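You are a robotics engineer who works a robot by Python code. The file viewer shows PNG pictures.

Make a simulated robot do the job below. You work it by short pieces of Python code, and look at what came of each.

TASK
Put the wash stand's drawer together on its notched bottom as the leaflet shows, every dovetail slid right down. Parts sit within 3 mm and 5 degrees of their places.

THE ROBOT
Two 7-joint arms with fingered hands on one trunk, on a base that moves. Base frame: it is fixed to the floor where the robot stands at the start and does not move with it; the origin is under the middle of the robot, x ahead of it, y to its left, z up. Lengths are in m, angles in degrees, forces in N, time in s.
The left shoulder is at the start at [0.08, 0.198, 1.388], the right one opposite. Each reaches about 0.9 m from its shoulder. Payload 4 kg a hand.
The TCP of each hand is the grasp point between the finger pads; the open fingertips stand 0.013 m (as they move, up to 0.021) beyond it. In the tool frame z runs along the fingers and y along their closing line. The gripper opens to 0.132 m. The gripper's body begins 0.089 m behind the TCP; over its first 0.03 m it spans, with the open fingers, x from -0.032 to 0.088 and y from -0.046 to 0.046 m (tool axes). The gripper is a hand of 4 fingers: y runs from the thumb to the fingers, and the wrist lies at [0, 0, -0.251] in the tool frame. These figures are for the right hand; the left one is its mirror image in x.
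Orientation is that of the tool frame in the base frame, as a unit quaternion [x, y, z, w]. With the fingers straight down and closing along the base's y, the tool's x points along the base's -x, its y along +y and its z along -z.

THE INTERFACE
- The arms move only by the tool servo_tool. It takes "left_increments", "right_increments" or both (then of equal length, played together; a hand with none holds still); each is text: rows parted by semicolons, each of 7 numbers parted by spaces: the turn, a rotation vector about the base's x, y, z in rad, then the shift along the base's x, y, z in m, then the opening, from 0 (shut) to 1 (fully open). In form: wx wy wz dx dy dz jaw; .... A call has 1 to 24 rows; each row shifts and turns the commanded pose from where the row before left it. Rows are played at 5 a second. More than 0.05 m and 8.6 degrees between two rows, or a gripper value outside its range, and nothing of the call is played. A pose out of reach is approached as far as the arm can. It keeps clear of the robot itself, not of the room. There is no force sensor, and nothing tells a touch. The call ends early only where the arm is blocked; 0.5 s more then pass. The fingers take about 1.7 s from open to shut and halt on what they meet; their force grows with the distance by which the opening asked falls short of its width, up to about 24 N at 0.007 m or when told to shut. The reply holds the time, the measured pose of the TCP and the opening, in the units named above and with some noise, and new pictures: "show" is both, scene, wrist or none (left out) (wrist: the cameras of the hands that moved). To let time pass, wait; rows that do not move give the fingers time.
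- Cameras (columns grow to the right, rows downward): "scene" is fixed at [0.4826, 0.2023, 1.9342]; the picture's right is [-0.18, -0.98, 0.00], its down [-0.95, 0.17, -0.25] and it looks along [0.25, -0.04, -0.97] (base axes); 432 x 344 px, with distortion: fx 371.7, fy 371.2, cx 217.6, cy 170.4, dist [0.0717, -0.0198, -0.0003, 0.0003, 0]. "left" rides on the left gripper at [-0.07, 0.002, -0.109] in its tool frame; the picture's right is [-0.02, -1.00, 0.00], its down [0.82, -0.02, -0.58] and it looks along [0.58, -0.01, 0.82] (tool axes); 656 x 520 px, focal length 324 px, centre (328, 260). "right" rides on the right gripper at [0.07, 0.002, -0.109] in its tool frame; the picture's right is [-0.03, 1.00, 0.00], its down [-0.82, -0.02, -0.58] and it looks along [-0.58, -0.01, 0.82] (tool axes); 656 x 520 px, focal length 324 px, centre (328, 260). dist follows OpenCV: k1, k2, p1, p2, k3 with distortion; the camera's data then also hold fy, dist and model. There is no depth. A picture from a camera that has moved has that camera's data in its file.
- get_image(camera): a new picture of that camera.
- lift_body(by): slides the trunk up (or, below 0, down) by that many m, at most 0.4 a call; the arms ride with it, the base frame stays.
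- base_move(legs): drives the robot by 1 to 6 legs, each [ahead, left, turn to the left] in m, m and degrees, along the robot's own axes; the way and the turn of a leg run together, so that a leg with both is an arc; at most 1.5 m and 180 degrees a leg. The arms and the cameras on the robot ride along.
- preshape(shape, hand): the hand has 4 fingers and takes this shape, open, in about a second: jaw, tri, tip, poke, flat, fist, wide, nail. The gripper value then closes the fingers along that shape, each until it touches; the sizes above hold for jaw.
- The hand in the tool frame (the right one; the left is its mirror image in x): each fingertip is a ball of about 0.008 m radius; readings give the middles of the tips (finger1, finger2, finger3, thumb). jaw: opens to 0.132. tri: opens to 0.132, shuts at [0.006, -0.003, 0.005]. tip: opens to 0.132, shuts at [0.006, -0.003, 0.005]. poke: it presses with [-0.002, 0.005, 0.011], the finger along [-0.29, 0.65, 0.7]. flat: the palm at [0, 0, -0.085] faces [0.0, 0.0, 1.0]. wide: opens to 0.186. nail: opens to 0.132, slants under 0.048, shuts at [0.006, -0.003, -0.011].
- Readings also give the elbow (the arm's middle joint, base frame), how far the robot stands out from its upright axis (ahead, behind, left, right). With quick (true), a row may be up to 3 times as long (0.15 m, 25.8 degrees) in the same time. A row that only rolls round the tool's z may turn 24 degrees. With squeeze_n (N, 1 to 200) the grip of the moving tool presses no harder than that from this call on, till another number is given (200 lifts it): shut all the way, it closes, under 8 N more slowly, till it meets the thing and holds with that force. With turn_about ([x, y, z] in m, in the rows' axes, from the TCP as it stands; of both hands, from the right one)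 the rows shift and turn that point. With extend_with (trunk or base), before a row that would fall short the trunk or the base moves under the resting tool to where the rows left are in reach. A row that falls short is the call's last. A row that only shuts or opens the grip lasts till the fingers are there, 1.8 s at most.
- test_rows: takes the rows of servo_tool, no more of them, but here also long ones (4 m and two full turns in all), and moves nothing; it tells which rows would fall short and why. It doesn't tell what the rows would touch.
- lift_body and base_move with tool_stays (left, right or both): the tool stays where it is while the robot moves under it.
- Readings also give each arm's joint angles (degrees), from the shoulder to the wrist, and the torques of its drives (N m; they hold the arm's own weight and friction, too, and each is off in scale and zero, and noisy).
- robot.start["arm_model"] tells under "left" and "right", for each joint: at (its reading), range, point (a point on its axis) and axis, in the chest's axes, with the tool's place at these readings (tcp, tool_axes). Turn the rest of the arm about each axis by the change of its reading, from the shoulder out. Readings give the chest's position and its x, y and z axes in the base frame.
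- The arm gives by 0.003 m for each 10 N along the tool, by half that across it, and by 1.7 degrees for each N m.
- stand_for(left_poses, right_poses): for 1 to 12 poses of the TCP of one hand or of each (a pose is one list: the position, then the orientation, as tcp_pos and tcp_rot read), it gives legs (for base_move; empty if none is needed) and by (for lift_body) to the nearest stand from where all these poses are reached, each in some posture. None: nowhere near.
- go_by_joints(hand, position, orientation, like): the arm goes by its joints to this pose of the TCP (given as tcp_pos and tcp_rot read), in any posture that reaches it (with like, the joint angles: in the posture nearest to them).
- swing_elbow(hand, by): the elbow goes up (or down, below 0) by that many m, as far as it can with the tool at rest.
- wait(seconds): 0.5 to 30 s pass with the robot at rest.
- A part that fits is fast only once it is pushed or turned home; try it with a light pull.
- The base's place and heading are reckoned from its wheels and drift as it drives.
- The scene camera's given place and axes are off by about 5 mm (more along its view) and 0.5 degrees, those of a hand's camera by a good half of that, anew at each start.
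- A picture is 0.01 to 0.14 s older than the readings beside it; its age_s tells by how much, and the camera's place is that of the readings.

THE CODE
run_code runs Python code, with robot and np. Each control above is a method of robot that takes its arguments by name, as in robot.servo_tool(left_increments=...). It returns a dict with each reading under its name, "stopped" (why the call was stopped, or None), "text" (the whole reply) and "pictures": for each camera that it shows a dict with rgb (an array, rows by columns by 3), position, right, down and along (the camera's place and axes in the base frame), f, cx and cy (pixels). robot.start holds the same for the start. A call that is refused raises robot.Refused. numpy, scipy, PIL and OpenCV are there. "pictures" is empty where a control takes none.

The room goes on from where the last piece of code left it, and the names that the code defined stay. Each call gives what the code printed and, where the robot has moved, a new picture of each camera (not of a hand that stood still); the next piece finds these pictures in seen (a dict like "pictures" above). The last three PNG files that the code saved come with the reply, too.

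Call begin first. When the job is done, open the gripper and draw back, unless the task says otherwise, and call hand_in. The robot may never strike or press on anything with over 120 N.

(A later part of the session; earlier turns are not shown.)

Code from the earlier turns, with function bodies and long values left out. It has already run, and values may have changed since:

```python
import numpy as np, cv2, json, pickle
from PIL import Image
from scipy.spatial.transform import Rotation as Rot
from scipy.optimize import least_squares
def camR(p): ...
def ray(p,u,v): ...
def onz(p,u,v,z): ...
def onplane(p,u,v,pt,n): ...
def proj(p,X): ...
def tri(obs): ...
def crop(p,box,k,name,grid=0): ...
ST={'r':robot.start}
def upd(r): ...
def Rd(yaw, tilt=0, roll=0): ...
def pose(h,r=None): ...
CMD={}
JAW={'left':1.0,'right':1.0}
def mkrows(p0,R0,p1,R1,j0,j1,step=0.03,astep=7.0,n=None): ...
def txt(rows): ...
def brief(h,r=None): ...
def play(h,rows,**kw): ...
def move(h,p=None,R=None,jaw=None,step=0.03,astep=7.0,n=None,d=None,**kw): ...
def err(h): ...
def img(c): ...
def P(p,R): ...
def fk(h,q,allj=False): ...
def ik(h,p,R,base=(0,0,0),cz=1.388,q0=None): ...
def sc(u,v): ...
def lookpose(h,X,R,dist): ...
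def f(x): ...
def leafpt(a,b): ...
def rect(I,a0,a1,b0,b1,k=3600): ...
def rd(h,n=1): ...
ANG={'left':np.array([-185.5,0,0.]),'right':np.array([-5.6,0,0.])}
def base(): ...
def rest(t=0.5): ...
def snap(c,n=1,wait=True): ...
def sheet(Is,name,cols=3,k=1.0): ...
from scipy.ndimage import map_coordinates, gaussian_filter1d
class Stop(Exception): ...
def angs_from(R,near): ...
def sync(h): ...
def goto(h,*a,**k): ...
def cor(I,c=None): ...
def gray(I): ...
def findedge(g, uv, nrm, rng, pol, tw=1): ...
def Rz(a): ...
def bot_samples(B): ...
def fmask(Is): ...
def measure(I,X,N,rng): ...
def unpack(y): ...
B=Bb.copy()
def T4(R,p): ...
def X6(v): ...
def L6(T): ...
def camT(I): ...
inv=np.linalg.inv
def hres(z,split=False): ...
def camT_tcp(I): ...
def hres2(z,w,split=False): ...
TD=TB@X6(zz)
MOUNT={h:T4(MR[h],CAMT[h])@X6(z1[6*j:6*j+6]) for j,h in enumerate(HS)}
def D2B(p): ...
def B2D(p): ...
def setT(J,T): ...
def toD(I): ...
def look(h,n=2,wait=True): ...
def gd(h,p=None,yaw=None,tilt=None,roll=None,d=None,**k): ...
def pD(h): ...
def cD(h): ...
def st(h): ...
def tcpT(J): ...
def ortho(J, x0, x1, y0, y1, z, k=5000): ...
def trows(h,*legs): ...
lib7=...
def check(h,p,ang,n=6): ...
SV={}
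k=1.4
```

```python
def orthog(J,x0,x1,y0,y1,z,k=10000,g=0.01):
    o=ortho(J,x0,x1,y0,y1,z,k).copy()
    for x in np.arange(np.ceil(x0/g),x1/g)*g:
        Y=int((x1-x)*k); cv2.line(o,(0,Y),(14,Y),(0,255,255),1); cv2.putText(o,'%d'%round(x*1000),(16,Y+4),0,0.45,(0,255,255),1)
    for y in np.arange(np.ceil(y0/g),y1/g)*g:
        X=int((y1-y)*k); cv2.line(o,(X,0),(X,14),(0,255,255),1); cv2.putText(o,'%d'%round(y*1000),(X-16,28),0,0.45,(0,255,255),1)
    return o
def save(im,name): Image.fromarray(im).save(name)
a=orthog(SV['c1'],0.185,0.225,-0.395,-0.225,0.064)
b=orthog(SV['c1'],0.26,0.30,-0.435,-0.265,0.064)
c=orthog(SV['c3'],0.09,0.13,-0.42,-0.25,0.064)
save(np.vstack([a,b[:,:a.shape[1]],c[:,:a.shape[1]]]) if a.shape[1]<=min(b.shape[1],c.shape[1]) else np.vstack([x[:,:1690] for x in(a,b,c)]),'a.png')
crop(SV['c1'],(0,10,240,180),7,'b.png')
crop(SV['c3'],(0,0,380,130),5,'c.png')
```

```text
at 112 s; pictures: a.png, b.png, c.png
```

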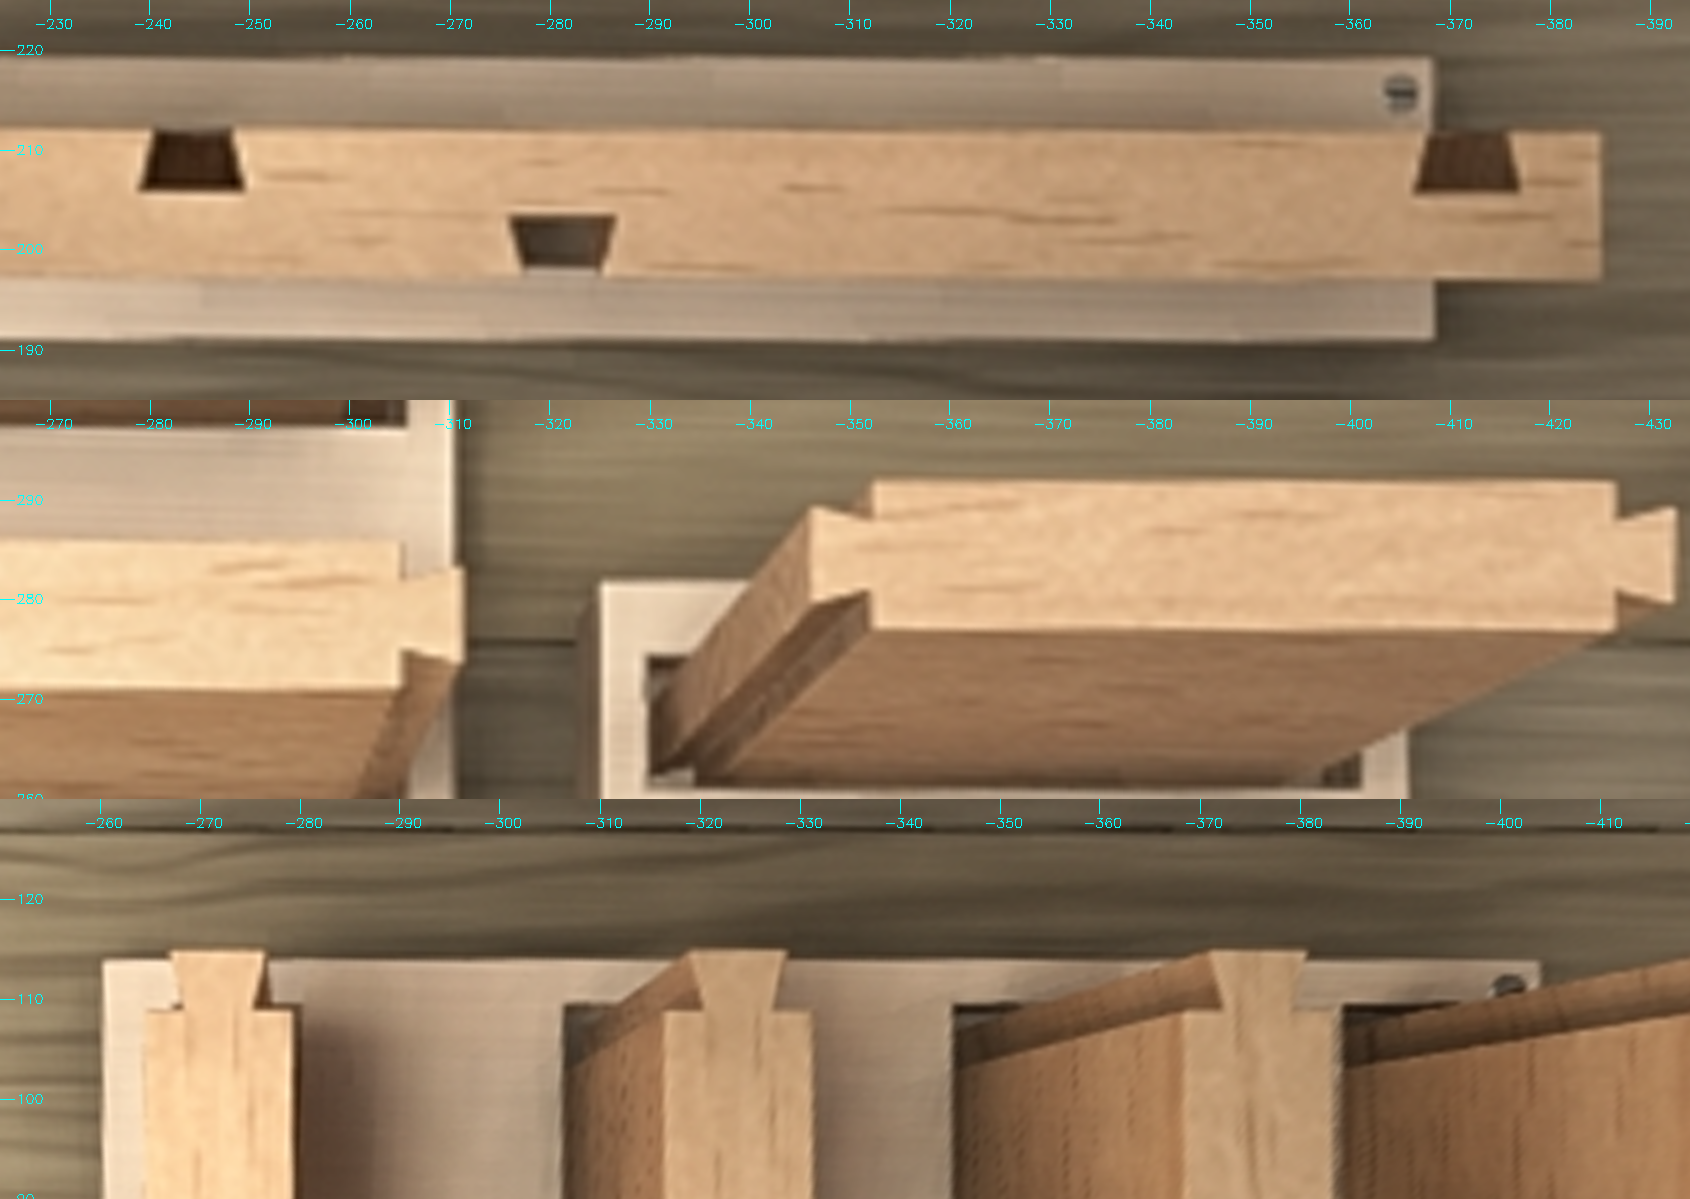

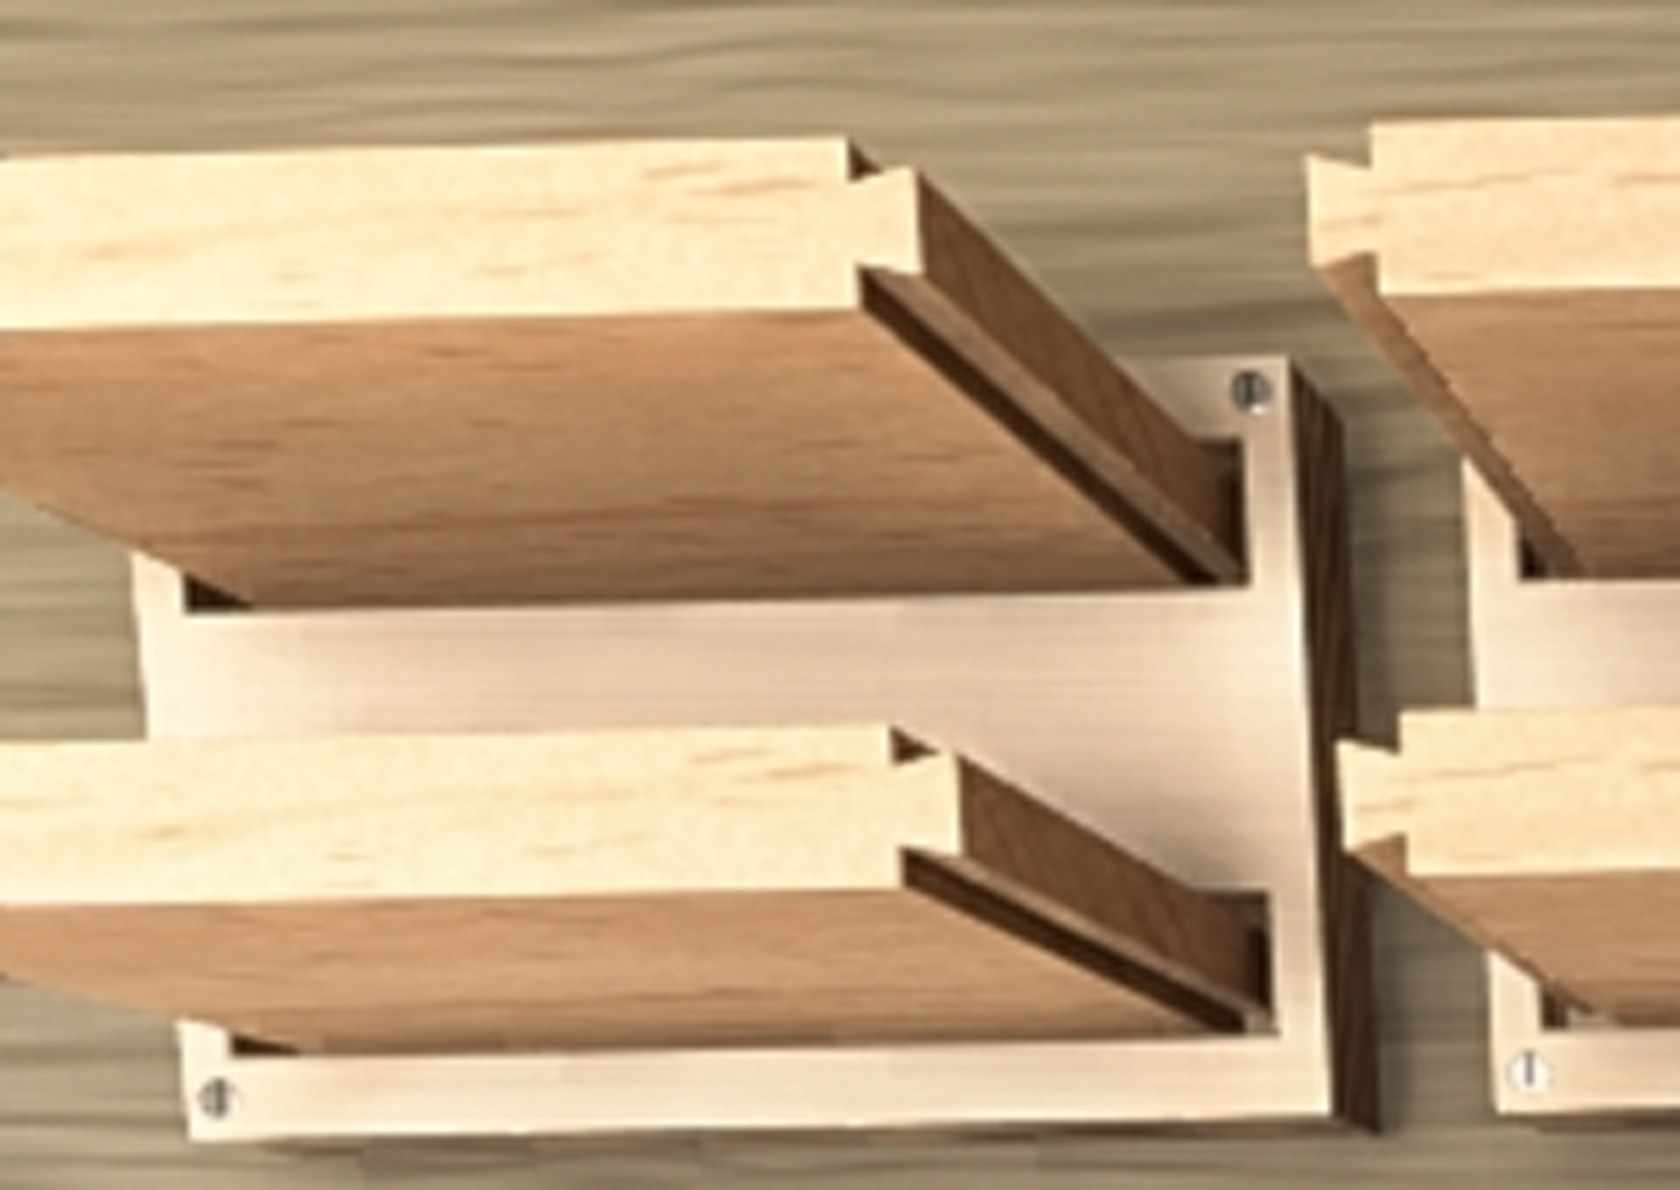

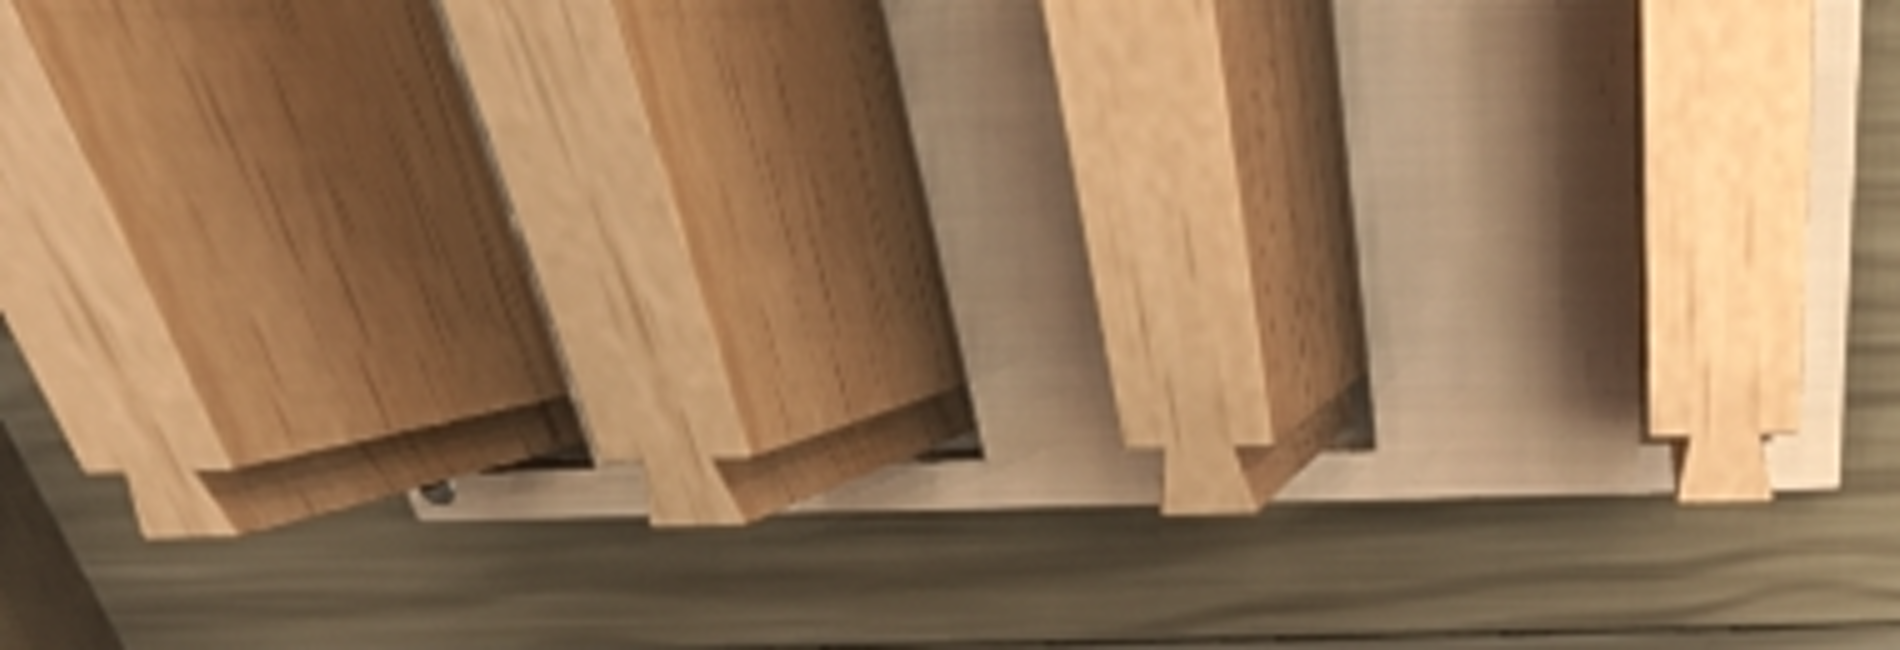

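```python
lib8=r'''
from matplotlib.path import Path as _P
''' if False else ''
lib8+=r'''
def inpoly(pts,poly):
    x,y=pts[:,0][:,None],pts[:,1][:,None]; a=poly; b=np.roll(poly,-1,0)
    c=((a[:,1]>y)!=(b[:,1]>y))&(x<(b[:,0]-a[:,0])*(y-a[:,1])/(b[:,1]-a[:,1]+1e-15)+a[:,0])
    return c.sum(1)%2==1
class Prism:
    # ccw polygon, extruded z0..z1 in its own frame, pose T in the drawer frame
    def __init__(s,poly,z0,z1,T=None,holes=(),sp=0.004,vert=True,bot=False,name=''):
        s.poly=np.array(poly,float); s.z0=z0; s.z1=z1; s.T=np.eye(4) if T is None else T; s.name=name
        P_=[];Tg=[];K=[];n=len(s.poly)
        for i in range(n):
            a=s.poly[i];b=s.poly[(i+1)%n];L=np.linalg.norm(b-a);t=(b-a)/L
            m=min(0.0022,L*0.35); ss=np.linspace(m,L-m,max(2,int(L/sp)))
            for q in ss: P_.append([*(a+t*q),z1]);Tg.append([*t,0]);K.append(0)
            if bot:
                for q in ss: P_.append([*(a+t*q),z0]);Tg.append([*t,0]);K.append(2)
            if vert:
                for zq in np.linspace(z0+0.008,z1-0.003,max(2,int((z1-z0)/sp/1.5))): P_.append([*a,zq]);Tg.append([0,0,1]);K.append(1)
        for c,r in holes:
            for a in np.arange(12)*np.pi/6:
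                e=np.array([np.cos(a),np.sin(a)]);P_.append([*(np.array(c)+r*e),z1]);Tg.append([e[1],-e[0],0]);K.append(3)
        s.P=np.array(P_);s.Tg=np.array(Tg,float);s.K=np.array(K)
    def pts(s,T=None):
        T=s.T if T is None else T
        return s.P@T[:3,:3].T+T[:3,3],s.Tg@T[:3,:3].T
    def hits(s,X,C,eps=0.0006):
        Ti=inv(s.T); X=X@Ti[:3,:3].T+Ti[:3,3]; C=Ti[:3,:3]@C+Ti[:3,3]
        d=C-X; L=np.linalg.norm(d,axis=1); d=d/L[:,None]; hit=np.zeros(len(X),bool)
        for zc in (s.z1,s.z0):
            t=(zc-X[:,2])/(d[:,2]+1e-15); hit|=(t>eps)&(t<L)&inpoly((X+t[:,None]*d)[:,:2],s.poly)
        a=s.poly;e=np.roll(a,-1,0)-a
        den=d[:,0:1]*e[:,1]-d[:,1:2]*e[:,0]+1e-15; wx=a[:,0]-X[:,0:1]; wy=a[:,1]-X[:,1:2]
        t=(wx*e[:,1]-wy*e[:,0])/den; u=(wx*d[:,1:2]-wy*d[:,0:1])/den; zz=X[:,2:3]+t*d[:,2:3]
        hit|=((t>eps)&(t<L[:,None])&(u>=0)&(u<=1)&(zz>s.z0)&(zz<s.z1)).any(1)
        return hit
def cedge(rgb,uv,nrm,rng,tw=1):
    s=np.arange(-rng-2,rng+2.01,0.25); tg=np.stack([-nrm[:,1],nrm[:,0]],1); pr=0
    for t in np.arange(-tw,tw+.1,1.0):
        pts=(uv[:,None,:]+s[None,:,None]*nrm[:,None,:]+t*tg[:,None,:]).astype(np.float32)
        pr=pr+cv2.remap(rgb,pts[...,0],pts[...,1],cv2.INTER_LINEAR,borderMode=cv2.BORDER_REPLICATE)
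    pr=pr/(2*tw+1)
    d=np.sqrt((gaussian_filter1d(pr,2.5,axis=1,order=1)**2).mean(2))*4
    i=d[:,8:-8].argmax(1)+8; k=np.arange(len(i)); a,b,c=d[k,i-1],d[k,i],d[k,i+1]
    off=s[i]+0.25*np.clip(0.5*(a-c)/(a-2*b+c-1e-9),-1,1)
    return off,np.where((b>=a)&(b>=c),b,0)
def handmask(J):
    if 'hm' in J: return J['hm']
    rgb=cv2.GaussianBlur(J['rgb'],(0,0),1.2).astype(np.float32); h=J['cam']; Tc=inv(MOUNT[h]); m=np.zeros(rgb.shape[:2],np.uint8)
    tips=np.array(J['read'][h+'_fingertips']); C=dict(position=np.zeros(3),right=[1,0,0],down=[0,1,0],along=[0,0,1],f=J['f'],cx=J['cx'],cy=J['cy'])
    for t in tips:
        b=np.array([np.sign(t[0])*0.018 if abs(t[0])>0.001 else 0.018,np.sign(t[1])*0.035,-0.085]); kn=(t+b)/2+np.array([0,np.sign(t[1])*0.016,0])
        for a,c,r0,r1 in((t,kn,0.0095,0.016),(kn,b,0.016,0.018)):
            for s in np.linspace(0,1,12):
                p=(Tc@np.r_[a+(c-a)*s,1])[:3]; u=proj(C,p)[0]; cv2.circle(m,(int(u[0]),int(u[1])),int((r0+(r1-r0)*s)*J['f']/p[2]*1.05),1,-1)
    m[468:]=1; J['hm']=m.astype(bool); return J['hm']
def edges(J,obj,occ,rng,kinds=None,thr=7,T=None):
    X,Tg=obj.pts(T); C=np.array(J['position']); dep=(X-C)@J['along']
    idx=np.where((dep>0.03)&(dep<0.6)&(np.isin(obj.K,kinds) if kinds is not None else True))[0]
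    if len(idx)==0: return idx,np.zeros((0,2)),np.zeros((0,2))
    uv=proj(J,X[idx]); ok=(uv[:,0]>6)&(uv[:,0]<649)&(uv[:,1]>6)&(uv[:,1]<513); idx=idx[ok]; uv=uv[ok]
    ok=~handmask(J)[uv[:,1].astype(int),uv[:,0].astype(int)]; idx=idx[ok]; uv=uv[ok]
    for o in occ:
        if len(idx)==0: break
        ok=~o.hits(X[idx],C); idx=idx[ok]; uv=uv[ok]
    if len(idx)==0: return idx,np.zeros((0,2)),np.zeros((0,2))
    t=proj(J,X[idx]+Tg[idx]*1e-3)-uv; ln=np.linalg.norm(t,axis=1); t/=ln[:,None]+1e-12; n=np.stack([-t[:,1],t[:,0]],1)
    if 'rgbf' not in J: J['rgbf']=J['rgb'].astype(np.float32)
    off,stg=cedge(J['rgbf'],uv,n,rng); ok=(stg>thr)&(ln>0.25)
    return idx[ok],(uv+off[:,None]*n)[ok],n[ok]
hx,hy,nx,ny=B[4:8]
HOLES={'FR':(-B[8],-B[9]),'FL':(-B[8],B[9]),'BR2':(B[8],-B[11]),'BR1':(B[8],-B[10]),'BL1':(B[8],B[10]),'BL2':(B[8],B[11])}
BOT=Prism([(-hx,-hy),(hx,-hy),(hx,-ny),(nx,-ny),(nx,ny),(hx,ny),(hx,hy),(-hx,hy)],-0.012,0,holes=[(c,B[12]) for c in HOLES.values()],vert=False,name='bottom',sp=0.005)
WORLD=[BOT]; OCC=[]
def refine(J,objs=None,occ=None,rngs=(4,2,1.5),sp=0.0007,sr=0.08,kinds=(0,3),verbose=True):
    objs=WORLD if objs is None else objs; occ=(WORLD+OCC) if occ is None else occ
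    T0=J['prior']; piv=(T0@[0,0,0.15,1])[:3]; v=np.zeros(6)
    def TT(v): 
        R=Rot.from_rotvec(v[3:]).as_matrix(); return T4(R,piv-R@piv+v[:3])@T0
    K=dict(f=J['f'],cx=J['cx'],cy=J['cy'])
    for rng in rngs:
        setT(J,TT(v)); E=[(o.pts()[0],)+edges(J,o,occ,rng,kinds) for o in objs]
        X=np.vstack([e[0][e[1]] for e in E]); m=np.vstack([e[2] for e in E]); n=np.vstack([e[3] for e in E])
        if len(X)<8: setT(J,T0); print('refine: too few edges'); return J
        def f(v):
            r=np.sum((proj(setT(K,TT(v)),X)-m)*n,1); c=max(0.25,rng/5)
            r=np.sign(r)*np.sqrt(np.log1p((r/c)**2))*c/0.5
            return np.r_[r,v[:3]/sp,np.degrees(v[3:])/sr]
        v=least_squares(f,v,x_scale=1e-3).x
    setT(J,TT(v)); r=np.sum((proj(J,X)-m)*n,1); J['dv']=v; J['fit']=(len(r),float(np.median(np.abs(r))))
    if verbose: print('  refine',J['cam'],'n',len(r),'med %.2f'%np.median(np.abs(r)),'shift',np.round(v[:3]*1000,2),np.round(np.degrees(v[3:]),2))
    return J
def overlay(J,objs,box=None,k=2,occ=None,name=None,kinds=None):
    box=[int(b) for b in (box or (0,0,656,520))]; box[0]=max(box[0],0); box[1]=max(box[1],0)
    c=crop(J,box,k,None).copy(); cols=[(0,255,0),(0,128,255),(255,0,255),(255,0,0),(0,255,255)]
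    for j,o in enumerate(objs):
        X,_=o.pts(); C=np.array(J['position']); ok=(X-C)@J['along']>0.03
        if kinds is not None: ok&=np.isin(o.K,kinds)
        for q in (objs if occ is None else occ): ok&=~q.hits(X,C)
        for u,v in proj(J,X[ok]):
            if abs(u)<2000 and abs(v)<2000: cv2.circle(c,(int(round((u-box[0]+.5)*k-.5)),int(round((v-box[1]+.5)*k-.5))),1,cols[j%5],-1)
    if name: save(c,name)
    return c
def drive(ahead,left):
    r=upd(robot.base_move(legs=[[ahead,left,0]])); sync('left'); sync('right')
    print('base at',B2D(list(r['robot x, y, heading'][:2])+[0])[:2],r['robot x, y, heading'],r['stopped'])
'''
exec(lib8)
gd('right',[0.16,-0.28,0.17]); gd('left',[0.12,0.12,0.17])
drive(-0.087,0.07); st('left'); st('right')
J=refine(look('left'),sp=0.003,sr=0.5,rngs=(8,4,2,1.5)); c=overlay(J,WORLD); c[cv2.resize(handmask(J).astype(np.uint8),None,fx=2,fy=2)>0,2]=160; save(c,'a.png')
J2=refine(look('right'),sp=0.003,sr=0.5,rngs=(8,4,2,1.5))
```

```text
base at [-0.4002  0.0002] [0.288, 0.1693, -5.8] None
left t=115.8 D=[ 31.8 193.5 170.8] ang=[-89.9  -0.1  -0.1] err=[0. 0. 0.] w=184.4 q=[-1.0, -30.9, 76.2, 68.8, 62.8, -151.1, 63.8] el=[-0.27  0.2   0.33]
right t=115.8 D=[  67.3 -209.1  167.3] ang=[-0.2 -0.   0.1] err=[0. 0. 0.] w=185.3 q=[2.0, -16.7, 63.2, 69.2, 113.2, 155.7, 21.4] el=[-0.22 -0.2   0.32]
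  refine left n 106 med 0.09 shift [ 0.07 -0.72 -0.25] [-0.01 -0.01  0.01]
  refine right n 139 med 0.07 shift [ 1.18 -1.03  0.26] [ 0.03 -0.04  0.01]
at 117 s; pictures: scene, right, left, a.png
```

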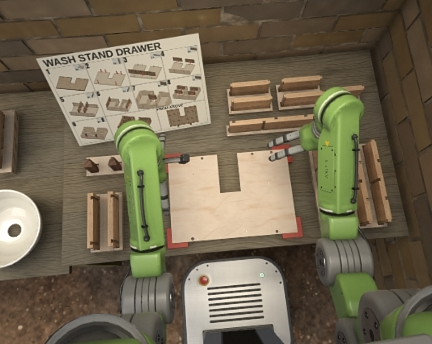

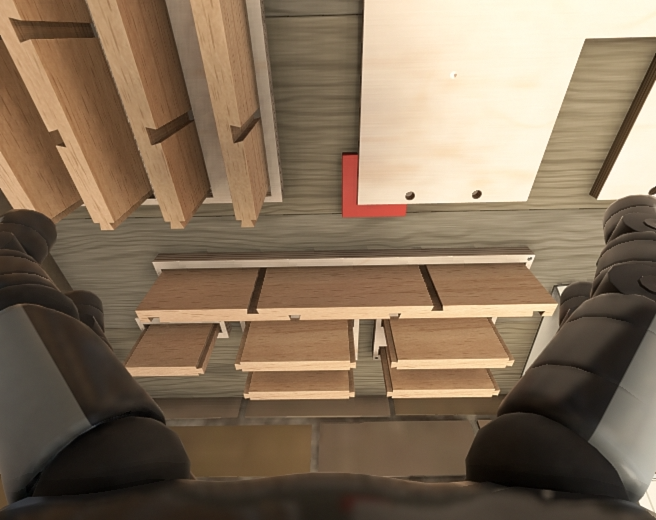

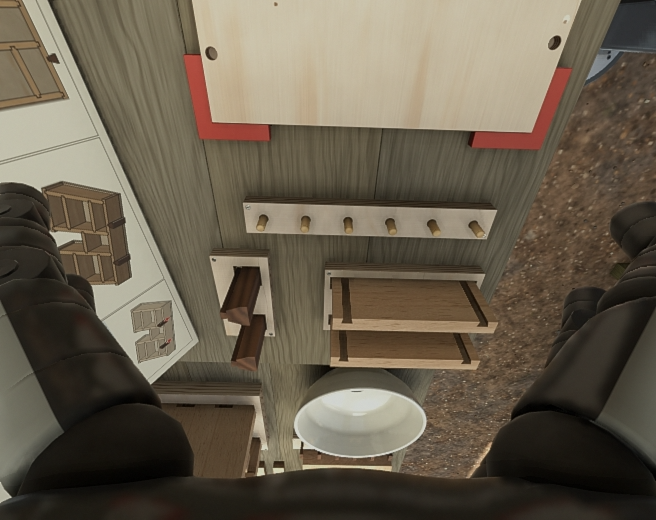

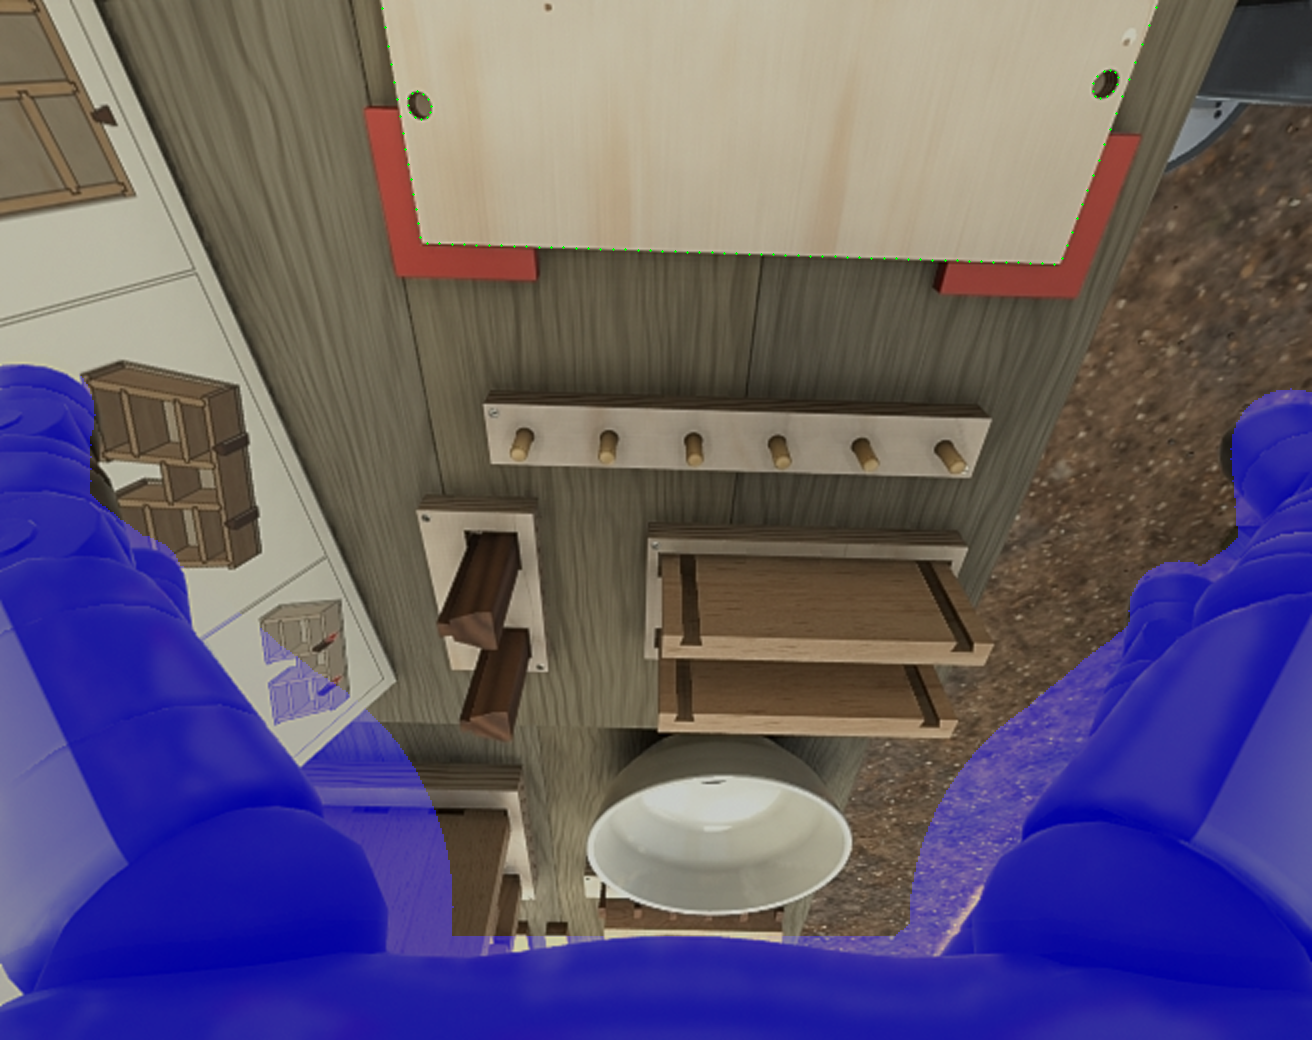

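```python
gd('left',[0.06,0.08,0.12],-180,0,0); gd('left',[0.06,0.08,0.06]); st('left')
def truth(h,v=False):
    J=refine(look(h,1),verbose=v,sp=0.0015,sr=0.1); T=tcpT(J); return J,T
rows=[]
for d in [[0,0,0]]+[[0.0007,0,0]]*5+[[0,0.0007,0]]*5+[[-0.0007,0,0]]*5+[[0,-0.0007,0]]*5+[[0,0,-0.002]]*5:
    gd('left',d=d); J,T=truth('left'); Tp=J['prior']@inv(MOUNT['left'])
    print(np.round(cD('left')*1000,1),'read',np.round(pD('left')*1000,1),'prior',np.round(Tp[:3,3]*1000,1),'true',np.round(T[:3,3]*1000,1),'t-r',np.round((T[:3,3]-pD('left'))*1000,1),np.round(angs_from(Rot.from_matrix(T[:3,:3]),[-180]),2),ST['r']['left_joint angles'])
```

```text
left t=120.6 D=[64.3 77.  58.1] ang=[-180.    -0.4    0.2] err=[ 4.3 -3.  -1.9] w=184.4 q=[-17.5, -6.3, 36.7, 74.7, 49.0, -133.3, -23.3] el=[-0.23  0.17  0.27]
[60. 80. 60.] read [64.  77.  58.3] prior [63.5 77.9 58.8] true [63.6 77.6 59. ] t-r [-0.3  0.6  0.7] [-179.87   -0.25    0.21] [-17.4, -6.5, 36.6, 74.9, 48.9, -133.0, -23.5]
[60.7 80.  60. ] read [64.  77.  58.3] prior [63.5 77.9 58.8] true [63.6 77.5 59. ] t-r [-0.4  0.5  0.7] [-179.87   -0.25    0.21] [-17.4, -6.5, 36.6, 74.9, 48.9, -133.0, -23.5]
[61.4 80.  60. ] read [64.  77.  58.3] prior [63.5 77.9 58.8] true [63.6 77.5 59. ] t-r [-0.3  0.6  0.7] [-179.87   -0.25    0.21] [-17.4, -6.5, 36.6, 74.9, 48.9, -133.0, -23.5]
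[62.1 80.  60. ] read [64.7 77.5 60.3] prior [64.7 77.5 60.4] true [64.5 77.2 59.4] t-r [-0.2 -0.2 -0.9] [-179.87   -0.25    0.23] [-17.4, -6.3, 36.6, 74.7, 48.9, -133.1, -23.5]
[62.8 80.  60. ] read [64.7 77.5 60.3] prior [64.8 77.5 60.4] true [64.5 77.2 59.3] t-r [-0.2 -0.2 -1. ] [-179.87   -0.25    0.23] [-17.4, -6.3, 36.6, 74.7, 48.9, -133.1, -23.5]
[63.5 80.  60. ] read [66.1 77.4 59.8] prior [65.9 77.7 60.5] true [65.5 77.  59.7] t-r [-0.6 -0.4 -0.1] [-179.87   -0.26    0.21] [-17.4, -6.1, 36.6, 74.6, 48.9, -133.1, -23.5]
[63.5 80.7 60. ] read [64.8 79.  60.8] prior [65.3 78.6 60.7] true [64.6 77.8 60. ] t-r [-0.2 -1.2 -0.8] [-179.87   -0.26    0.23] [-17.4, -6.3, 36.8, 74.8, 49.0, -133.2, -23.4]
[63.5 81.4 60. ] read [65.8 79.6 61.1] prior [65.6 80.4 60.8] true [65.5 78.6 60.5] t-r [-0.3 -1.  -0.6] [-179.86   -0.27    0.23] [-17.2, -6.2, 36.8, 74.7, 49.1, -133.3, -23.5]
[63.5 82.1 60. ] read [64.1 79.9 59.7] prior [64.7 80.2 59.9] true [64.6 79.4 59.8] t-r [ 0.5 -0.5  0.1] [-179.86   -0.24    0.25] [-17.1, -6.4, 36.8, 74.9, 49.0, -133.2, -23.7]
[63.5 82.8 60. ] read [64.1 79.8 59.5] prior [64.6 81.2 60.2] true [64.7 80.3 60.2] t-r [0.6 0.5 0.7] [-179.88   -0.27    0.21] [-17.0, -6.5, 36.8, 74.9, 49.1, -133.3, -23.7]
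[63.5 83.5 60. ] read [64.1 79.8 59.4] prior [64.6 81.2 60.2] true [64.7 80.3 60.2] t-r [0.6 0.5 0.8] [-179.89   -0.27    0.2 ] [-17.0, -6.5, 36.8, 74.9, 49.1, -133.3, -23.7]
[62.8 83.5 60. ] read [64.1 79.9 59.5] prior [64.6 81.3 60.2] true [64.7 80.3 60.2] t-r [0.6 0.4 0.7] [-179.88   -0.27    0.21] [-17.0, -6.5, 36.8, 74.9, 49.1, -133.3, -23.7]
[62.1 83.5 60. ] read [64.7 80.3 60.6] prior [64.5 80.6 61.5] true [63.7 80.1 60.5] t-r [-1.1 -0.2 -0.1] [-179.87   -0.24    0.22] [-17.1, -6.7, 37.0, 75.1, 49.2, -133.5, -23.6]
[61.4 83.5 60. ] read [64.7 80.3 60.6] prior [64.5 80.6 61.5] true [63.6 80.1 60.5] t-r [-1.1 -0.2 -0.1] [-179.87   -0.23    0.23] [-17.1, -6.7, 37.0, 75.1, 49.2, -133.5, -23.6]
[60.7 83.5 60. ] read [63.2 81.1 58.8] prior [63.5 81.3 59.7] true [62.6 80.  59.9] t-r [-0.6 -1.1  1.1] [-179.87   -0.24    0.22] [-17.1, -6.9, 37.0, 75.2, 49.1, -133.4, -23.6]
[60.  83.5 60. ] read [61.3 81.2 60.1] prior [61.8 81.3 60.5] true [61.6 79.9 60.3] t-r [ 0.3 -1.3  0.2] [-179.86   -0.23    0.22] [-17.2, -7.1, 37.2, 75.4, 49.2, -133.5, -23.4]
[60.  82.8 60. ] read [61.3 81.2 60.1] prior [61.8 81.3 60.5] true [61.6 79.9 60.3] t-r [ 0.3 -1.3  0.2] [-179.87   -0.22    0.22] [-17.2, -7.1, 37.2, 75.4, 49.2, -133.5, -23.4]
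[60.  82.1 60. ] read [61.8 78.4 61.7] prior [62.  79.6 61.4] true [61.5 78.7 60.7] t-r [-0.3  0.3 -1. ] [-179.86   -0.24    0.22] [-17.4, -7.1, 37.3, 75.3, 49.3, -133.6, -23.2]
[60.  81.4 60. ] read [60.5 78.5 61. ] prior [61.  79.2 60.5] true [61.5 78.5 60. ] t-r [ 1.   0.1 -1. ] [-179.87   -0.24    0.24] [-17.4, -7.1, 37.1, 75.3, 49.2, -133.4, -23.3]
[60.  80.7 60. ] read [61.3 78.  61.2] prior [60.9 78.4 61.2] true [61.4 77.5 60.5] t-r [ 0.1 -0.5 -0.7] [-179.86   -0.28    0.21] [-17.5, -7.1, 37.3, 75.2, 49.2, -133.5, -23.1]
[60. 80. 60.] read [60.5 76.3 61.6] prior [61.5 77.7 61.6] true [61.3 76.3 60.9] t-r [ 0.8 -0.1 -0.7] [-179.87   -0.24    0.22] [-17.7, -7.1, 37.3, 75.1, 49.3, -133.6, -22.9]
[60. 80. 58.] read [61.1 77.5 58.9] prior [62.1 78.4 59.1] true [61.3 77.1 58.3] t-r [ 0.2 -0.4 -0.6] [-179.86   -0.25    0.24] [-17.6, -7.0, 36.9, 75.1, 48.8, -132.9, -23.4]
[60. 80. 56.] read [61.3 77.6 57.8] prior [61.7 78.  57.5] true [61.3 76.9 56.7] t-r [ 0.  -0.7 -1.1] [-179.86   -0.24    0.21] [-17.6, -6.9, 36.6, 75.1, 48.6, -132.5, -23.6]
[60. 80. 54.] read [60.9 78.1 55.9] prior [61.4 77.9 56.3] true [61.3 76.6 55.1] t-r [ 0.4 -1.5 -0.8] [-179.86   -0.25    0.23] [-17.7, -6.8, 36.4, 75.0, 48.3, -132.1, -23.9]
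[60. 80. 52.] read [61.1 75.8 53.1] prior [61.3 76.5 53.9] true [61.3 76.4 53.5] t-r [0.2 0.6 0.4] [-179.86   -0.26    0.25] [-17.7, -6.7, 36.1, 75.0, 48.0, -131.7, -24.1]
[60. 80. 50.] read [61.4 78.6 48.7] prior [61.1 78.5 49.6] true [61.3 77.1 50.2] t-r [-0.1 -1.5  1.5] [-179.84   -0.28    0.22] [-17.6, -6.6, 35.6, 74.9, 47.5, -130.9, -24.7]
at 145 s; pictures: scene, left
```

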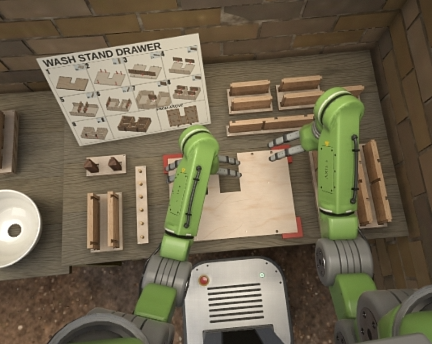

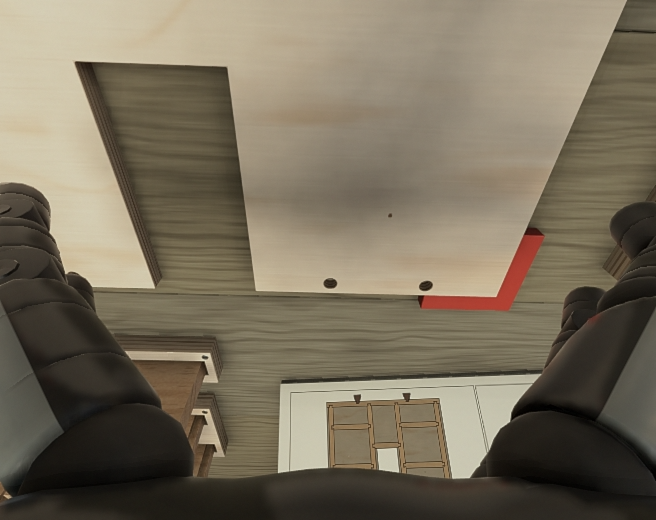

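```python
def vsync(h,J=None):
    if J is None: J=refine(look(h,1),verbose=False,sp=0.0012,sr=0.1)
    T=tcpT(J); R=Rot.from_matrix(TD[:3,:3]@T[:3,:3]); CMD[h]=(D2B(T[:3,3]),R); ANG[h]=angs_from(R,ANG[h]); return J
def grip(h,jaw,**k):
    JAW[h]=float(jaw); r=upd(robot.servo_tool(**{h+'_increments':'0 0 0 0 0 0 %.4f'%jaw},**k)); return r
vsync('left'); gd('left',[0.06,0.10,0.08],-180,0,0)
ims=[]
for sh in ('tri','tip','nail'):
    r=upd(robot.preshape(shape=sh,hand='left'))
    for j in (0.25,0.07,0):
        r=grip('left',j); r=rest(); print(sh,j,r['left_width'],(np.array(r['left_fingertips'])*1000).round(1).tolist()); ims.append(img('left'))
    grip('left',0.5)
sheet(ims,'a.png',3,0.9)
```

```text
tri 0.25 0.033 [[-18.5, 24.2, 4.6], [18.2, 23.7, 4.9], [18.2, -24.0, 4.7], [-19.4, -23.9, 4.6]]
tri 0.07 0.0095 [[-17.6, 12.3, 4.6], [17.9, 11.8, 5.2], [18.2, -13.6, 4.9], [-18.5, -11.7, 5.0]]
tri 0 0.0 [[-18.4, 5.3, 4.4], [18.2, 4.7, 4.2], [17.9, -5.3, 4.4], [-18.4, -4.2, 4.2]]
tip 0.25 0.0325 [[-18.0, 24.2, 4.8], [17.9, 24.1, 5.0], [18.3, -24.4, 4.9], [-19.1, -24.2, 4.8]]
tip 0.07 0.0096 [[-17.7, 11.9, 5.3], [18.2, 12.3, 5.4], [18.5, -12.5, 5.2], [-19.2, -12.5, 4.8]]
tip 0 0.0 [[-17.7, 6.3, 5.2], [18.6, 5.3, 3.9], [18.2, -5.0, 4.9], [-19.2, -2.9, 5.8]]
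nail 0.25 0.0324 [[-17.7, 24.3, -10.3], [17.6, 24.6, -11.2], [17.9, -23.9, -11.1], [-18.7, -23.6, -11.1]]
nail 0.07 0.0084 [[-18.2, 11.7, -11.6], [18.2, 12.0, -11.4], [18.4, -11.8, -11.0], [-19.6, -13.1, -9.7]]
nail 0 0.0001 [[-17.6, 5.1, -11.3], [18.3, 5.1, -12.1], [17.8, -4.5, -12.1], [-19.3, -7.0, -12.2]]
at 172 s; pictures: scene, left, a.png
```

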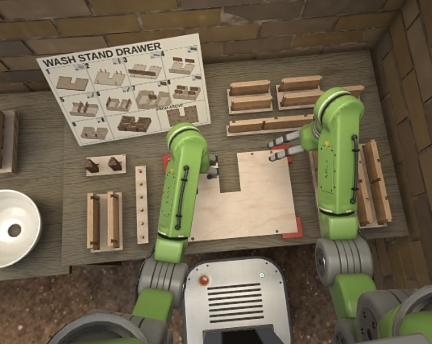

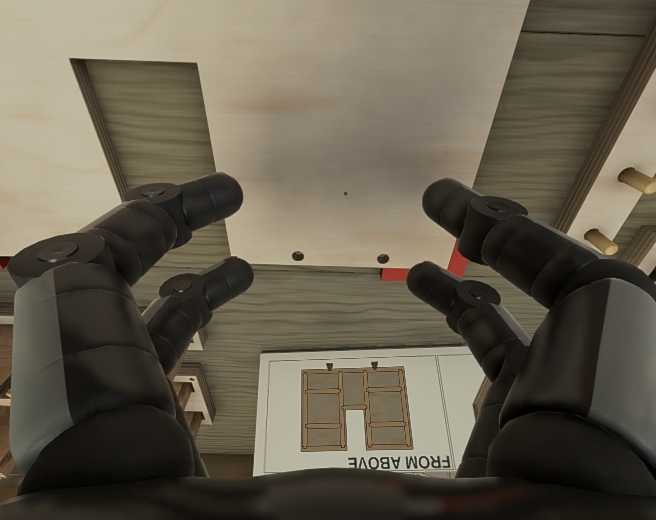

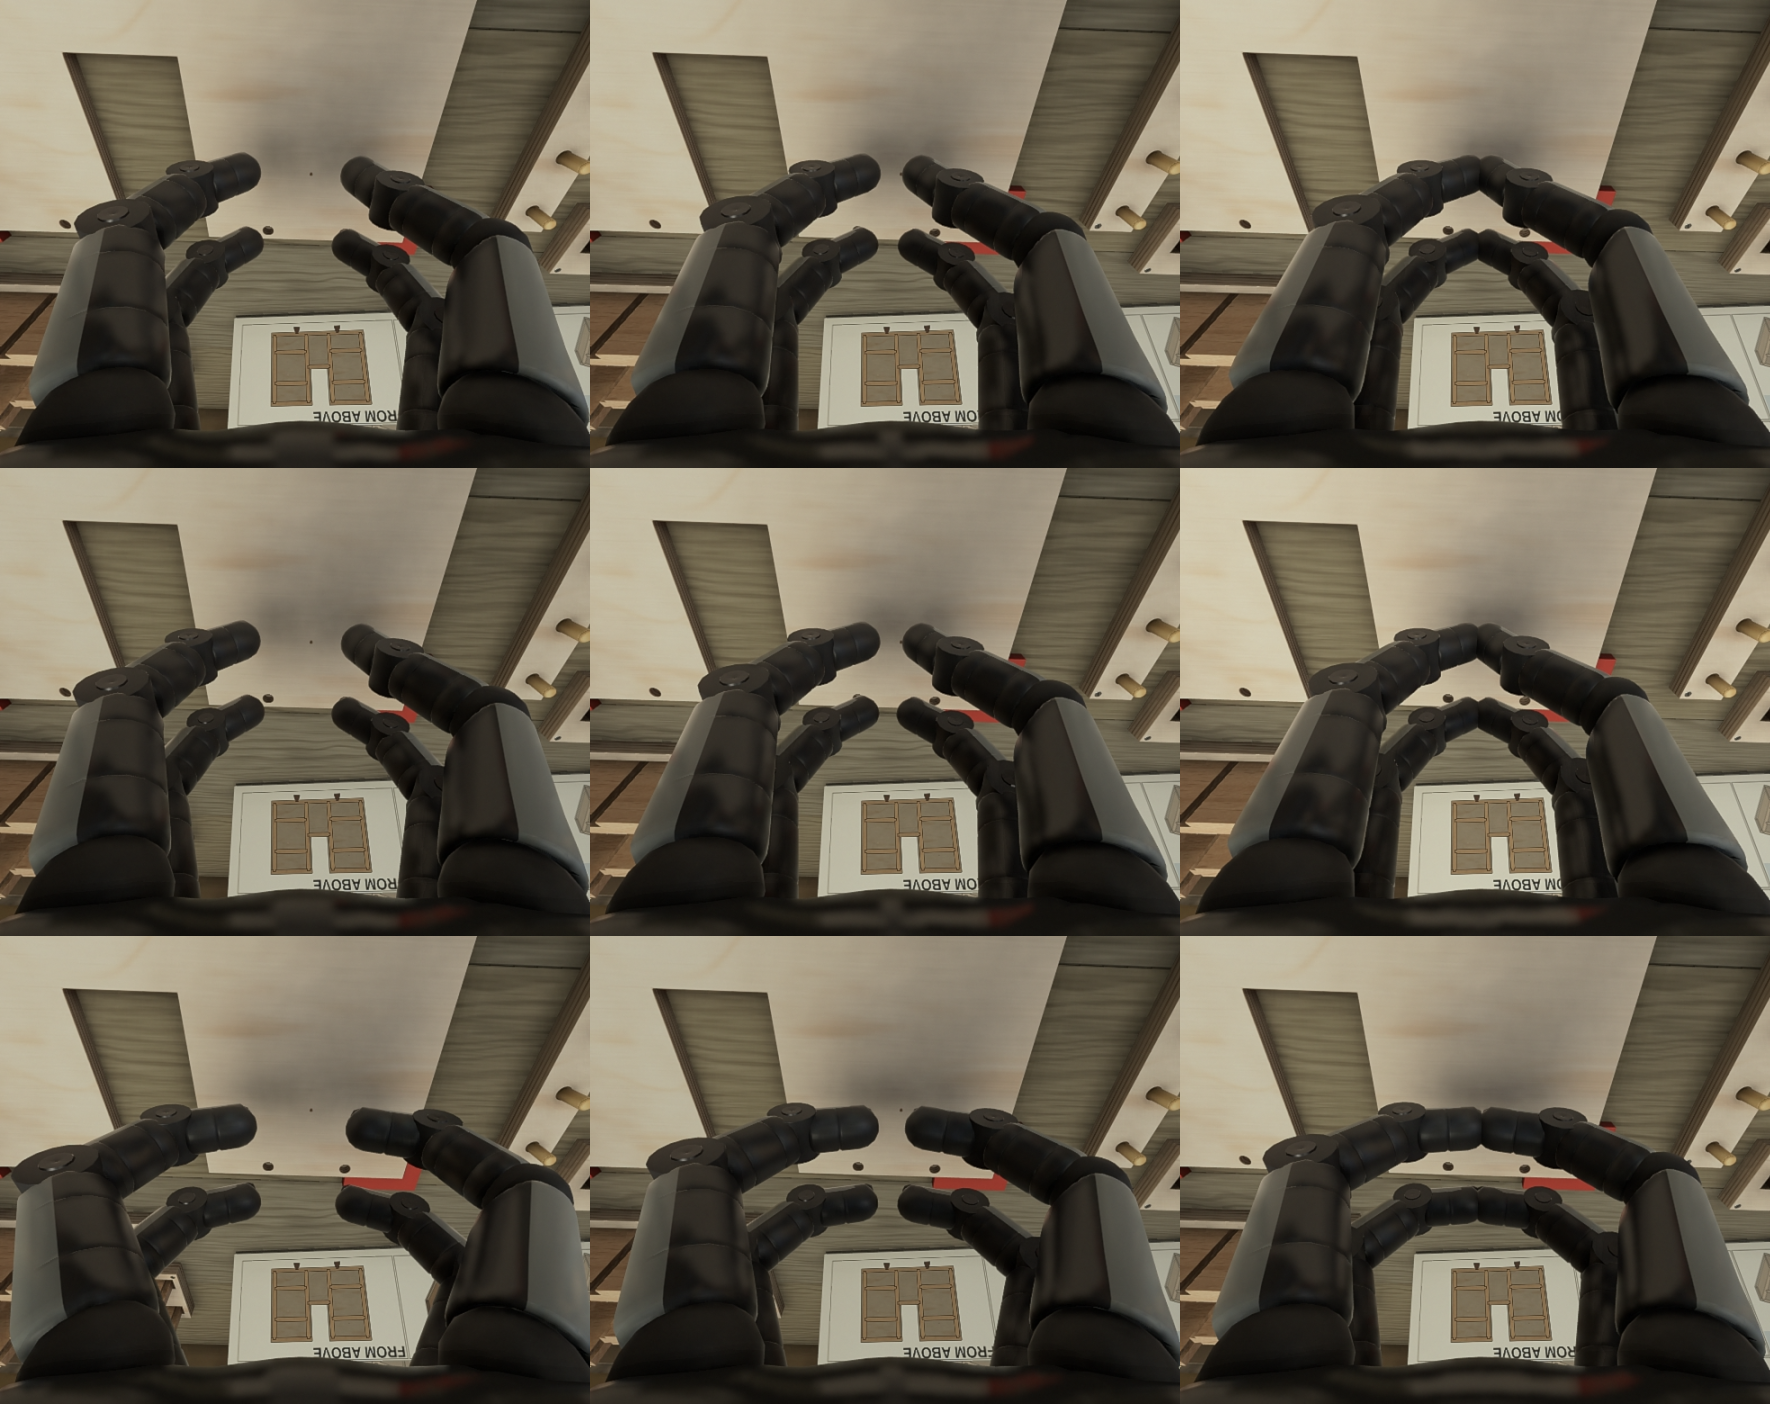

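```python
upd(robot.preshape(shape='jaw',hand='left')); JAW['left']=1.0
gd('left',[0.06,0.18,0.12],-180,0,0); gd('left',[0.07,0.24,0.105],-180,0,0); SV['d1']=refine(look('left',3)); st('left')
gd('left',[0.03,0.23,0.10],-90,0,0); SV['d2']=refine(look('left',3)); st('left')
gd('left',[-0.03,0.25,0.10],-90,0,0); SV['d3']=refine(look('left',3)); st('left')
gd('left',[0.02,0.19,0.065],-90,0,0); SV['d4']=refine(look('left',3)); st('left')
sheet([SV[k] for k in('d1','d2','d3','d4')],'a.png',2,1.4)
```

```text
refine left n 62 med 0.09 shift [ 0.2  -0.17 -0.56] [ 0.03 -0.01  0.01]
left t=175.4 D=[ 71.3 241.3 104.5] ang=[-180.     0.3   -0.4] err=[ 1.3  1.3 -0.5] w=131.5 q=[6.7, -10.3, 44.7, 78.2, 59.7, -146.9, -37.2] el=[-0.22  0.21  0.27]
  refine left n 64 med 0.06 shift [ 0.4  -0.76 -1.18] [ 0.01 -0.03 -0.04]
left t=178.9 D=[ 31.  230.4 100.1] ang=[-90.2   0.2   0.1] err=[1.  0.4 0.1] w=131.5 q=[5.3, -28.5, 64.9, 71.4, 52.1, -137.8, 46.9] el=[-0.27  0.2   0.29]
STOPPED stopped in row 3 (left hand): the arm was blocked (arm near the robot's body); the commanded pose is now the measured one
t: 179.9
left_tcp_pos: [0.7036, 0.3701, 0.9318]
left_tcp_rot: [0.744, 0.668, 0.001, 0.0]
left_width: 0.1315
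left_shape: jaw
left_fingertips: [[-0.0184, 0.0733, 0.005], [0.0182, 0.0745, 0.005], [0.018, -0.0734, 0.0053], [-0.0194, -0.0744, 0.0045]]
left_joint angles: [8.1, -36.8, 66.3, 79.5, 53.4, -139.4, 45.1]
left_joint torques: [0.18, 5.59, 9.4, 6.94, 0.21, -0.03, -0.03]
left_elbow: [0.4016, 0.35
Traceback (most recent call last):
  File "code30", line 5, in <module>
    gd('left',[-0.03,0.25,0.10],-90,0,0); SV['d3']=refine(look('left',3)); st('left')
    ~~^^^^^^^^^^^^^^^^^^^^^^^^^^^^^^^^^^
Stop: move failed
at 180 s; pictures: scene, left
```

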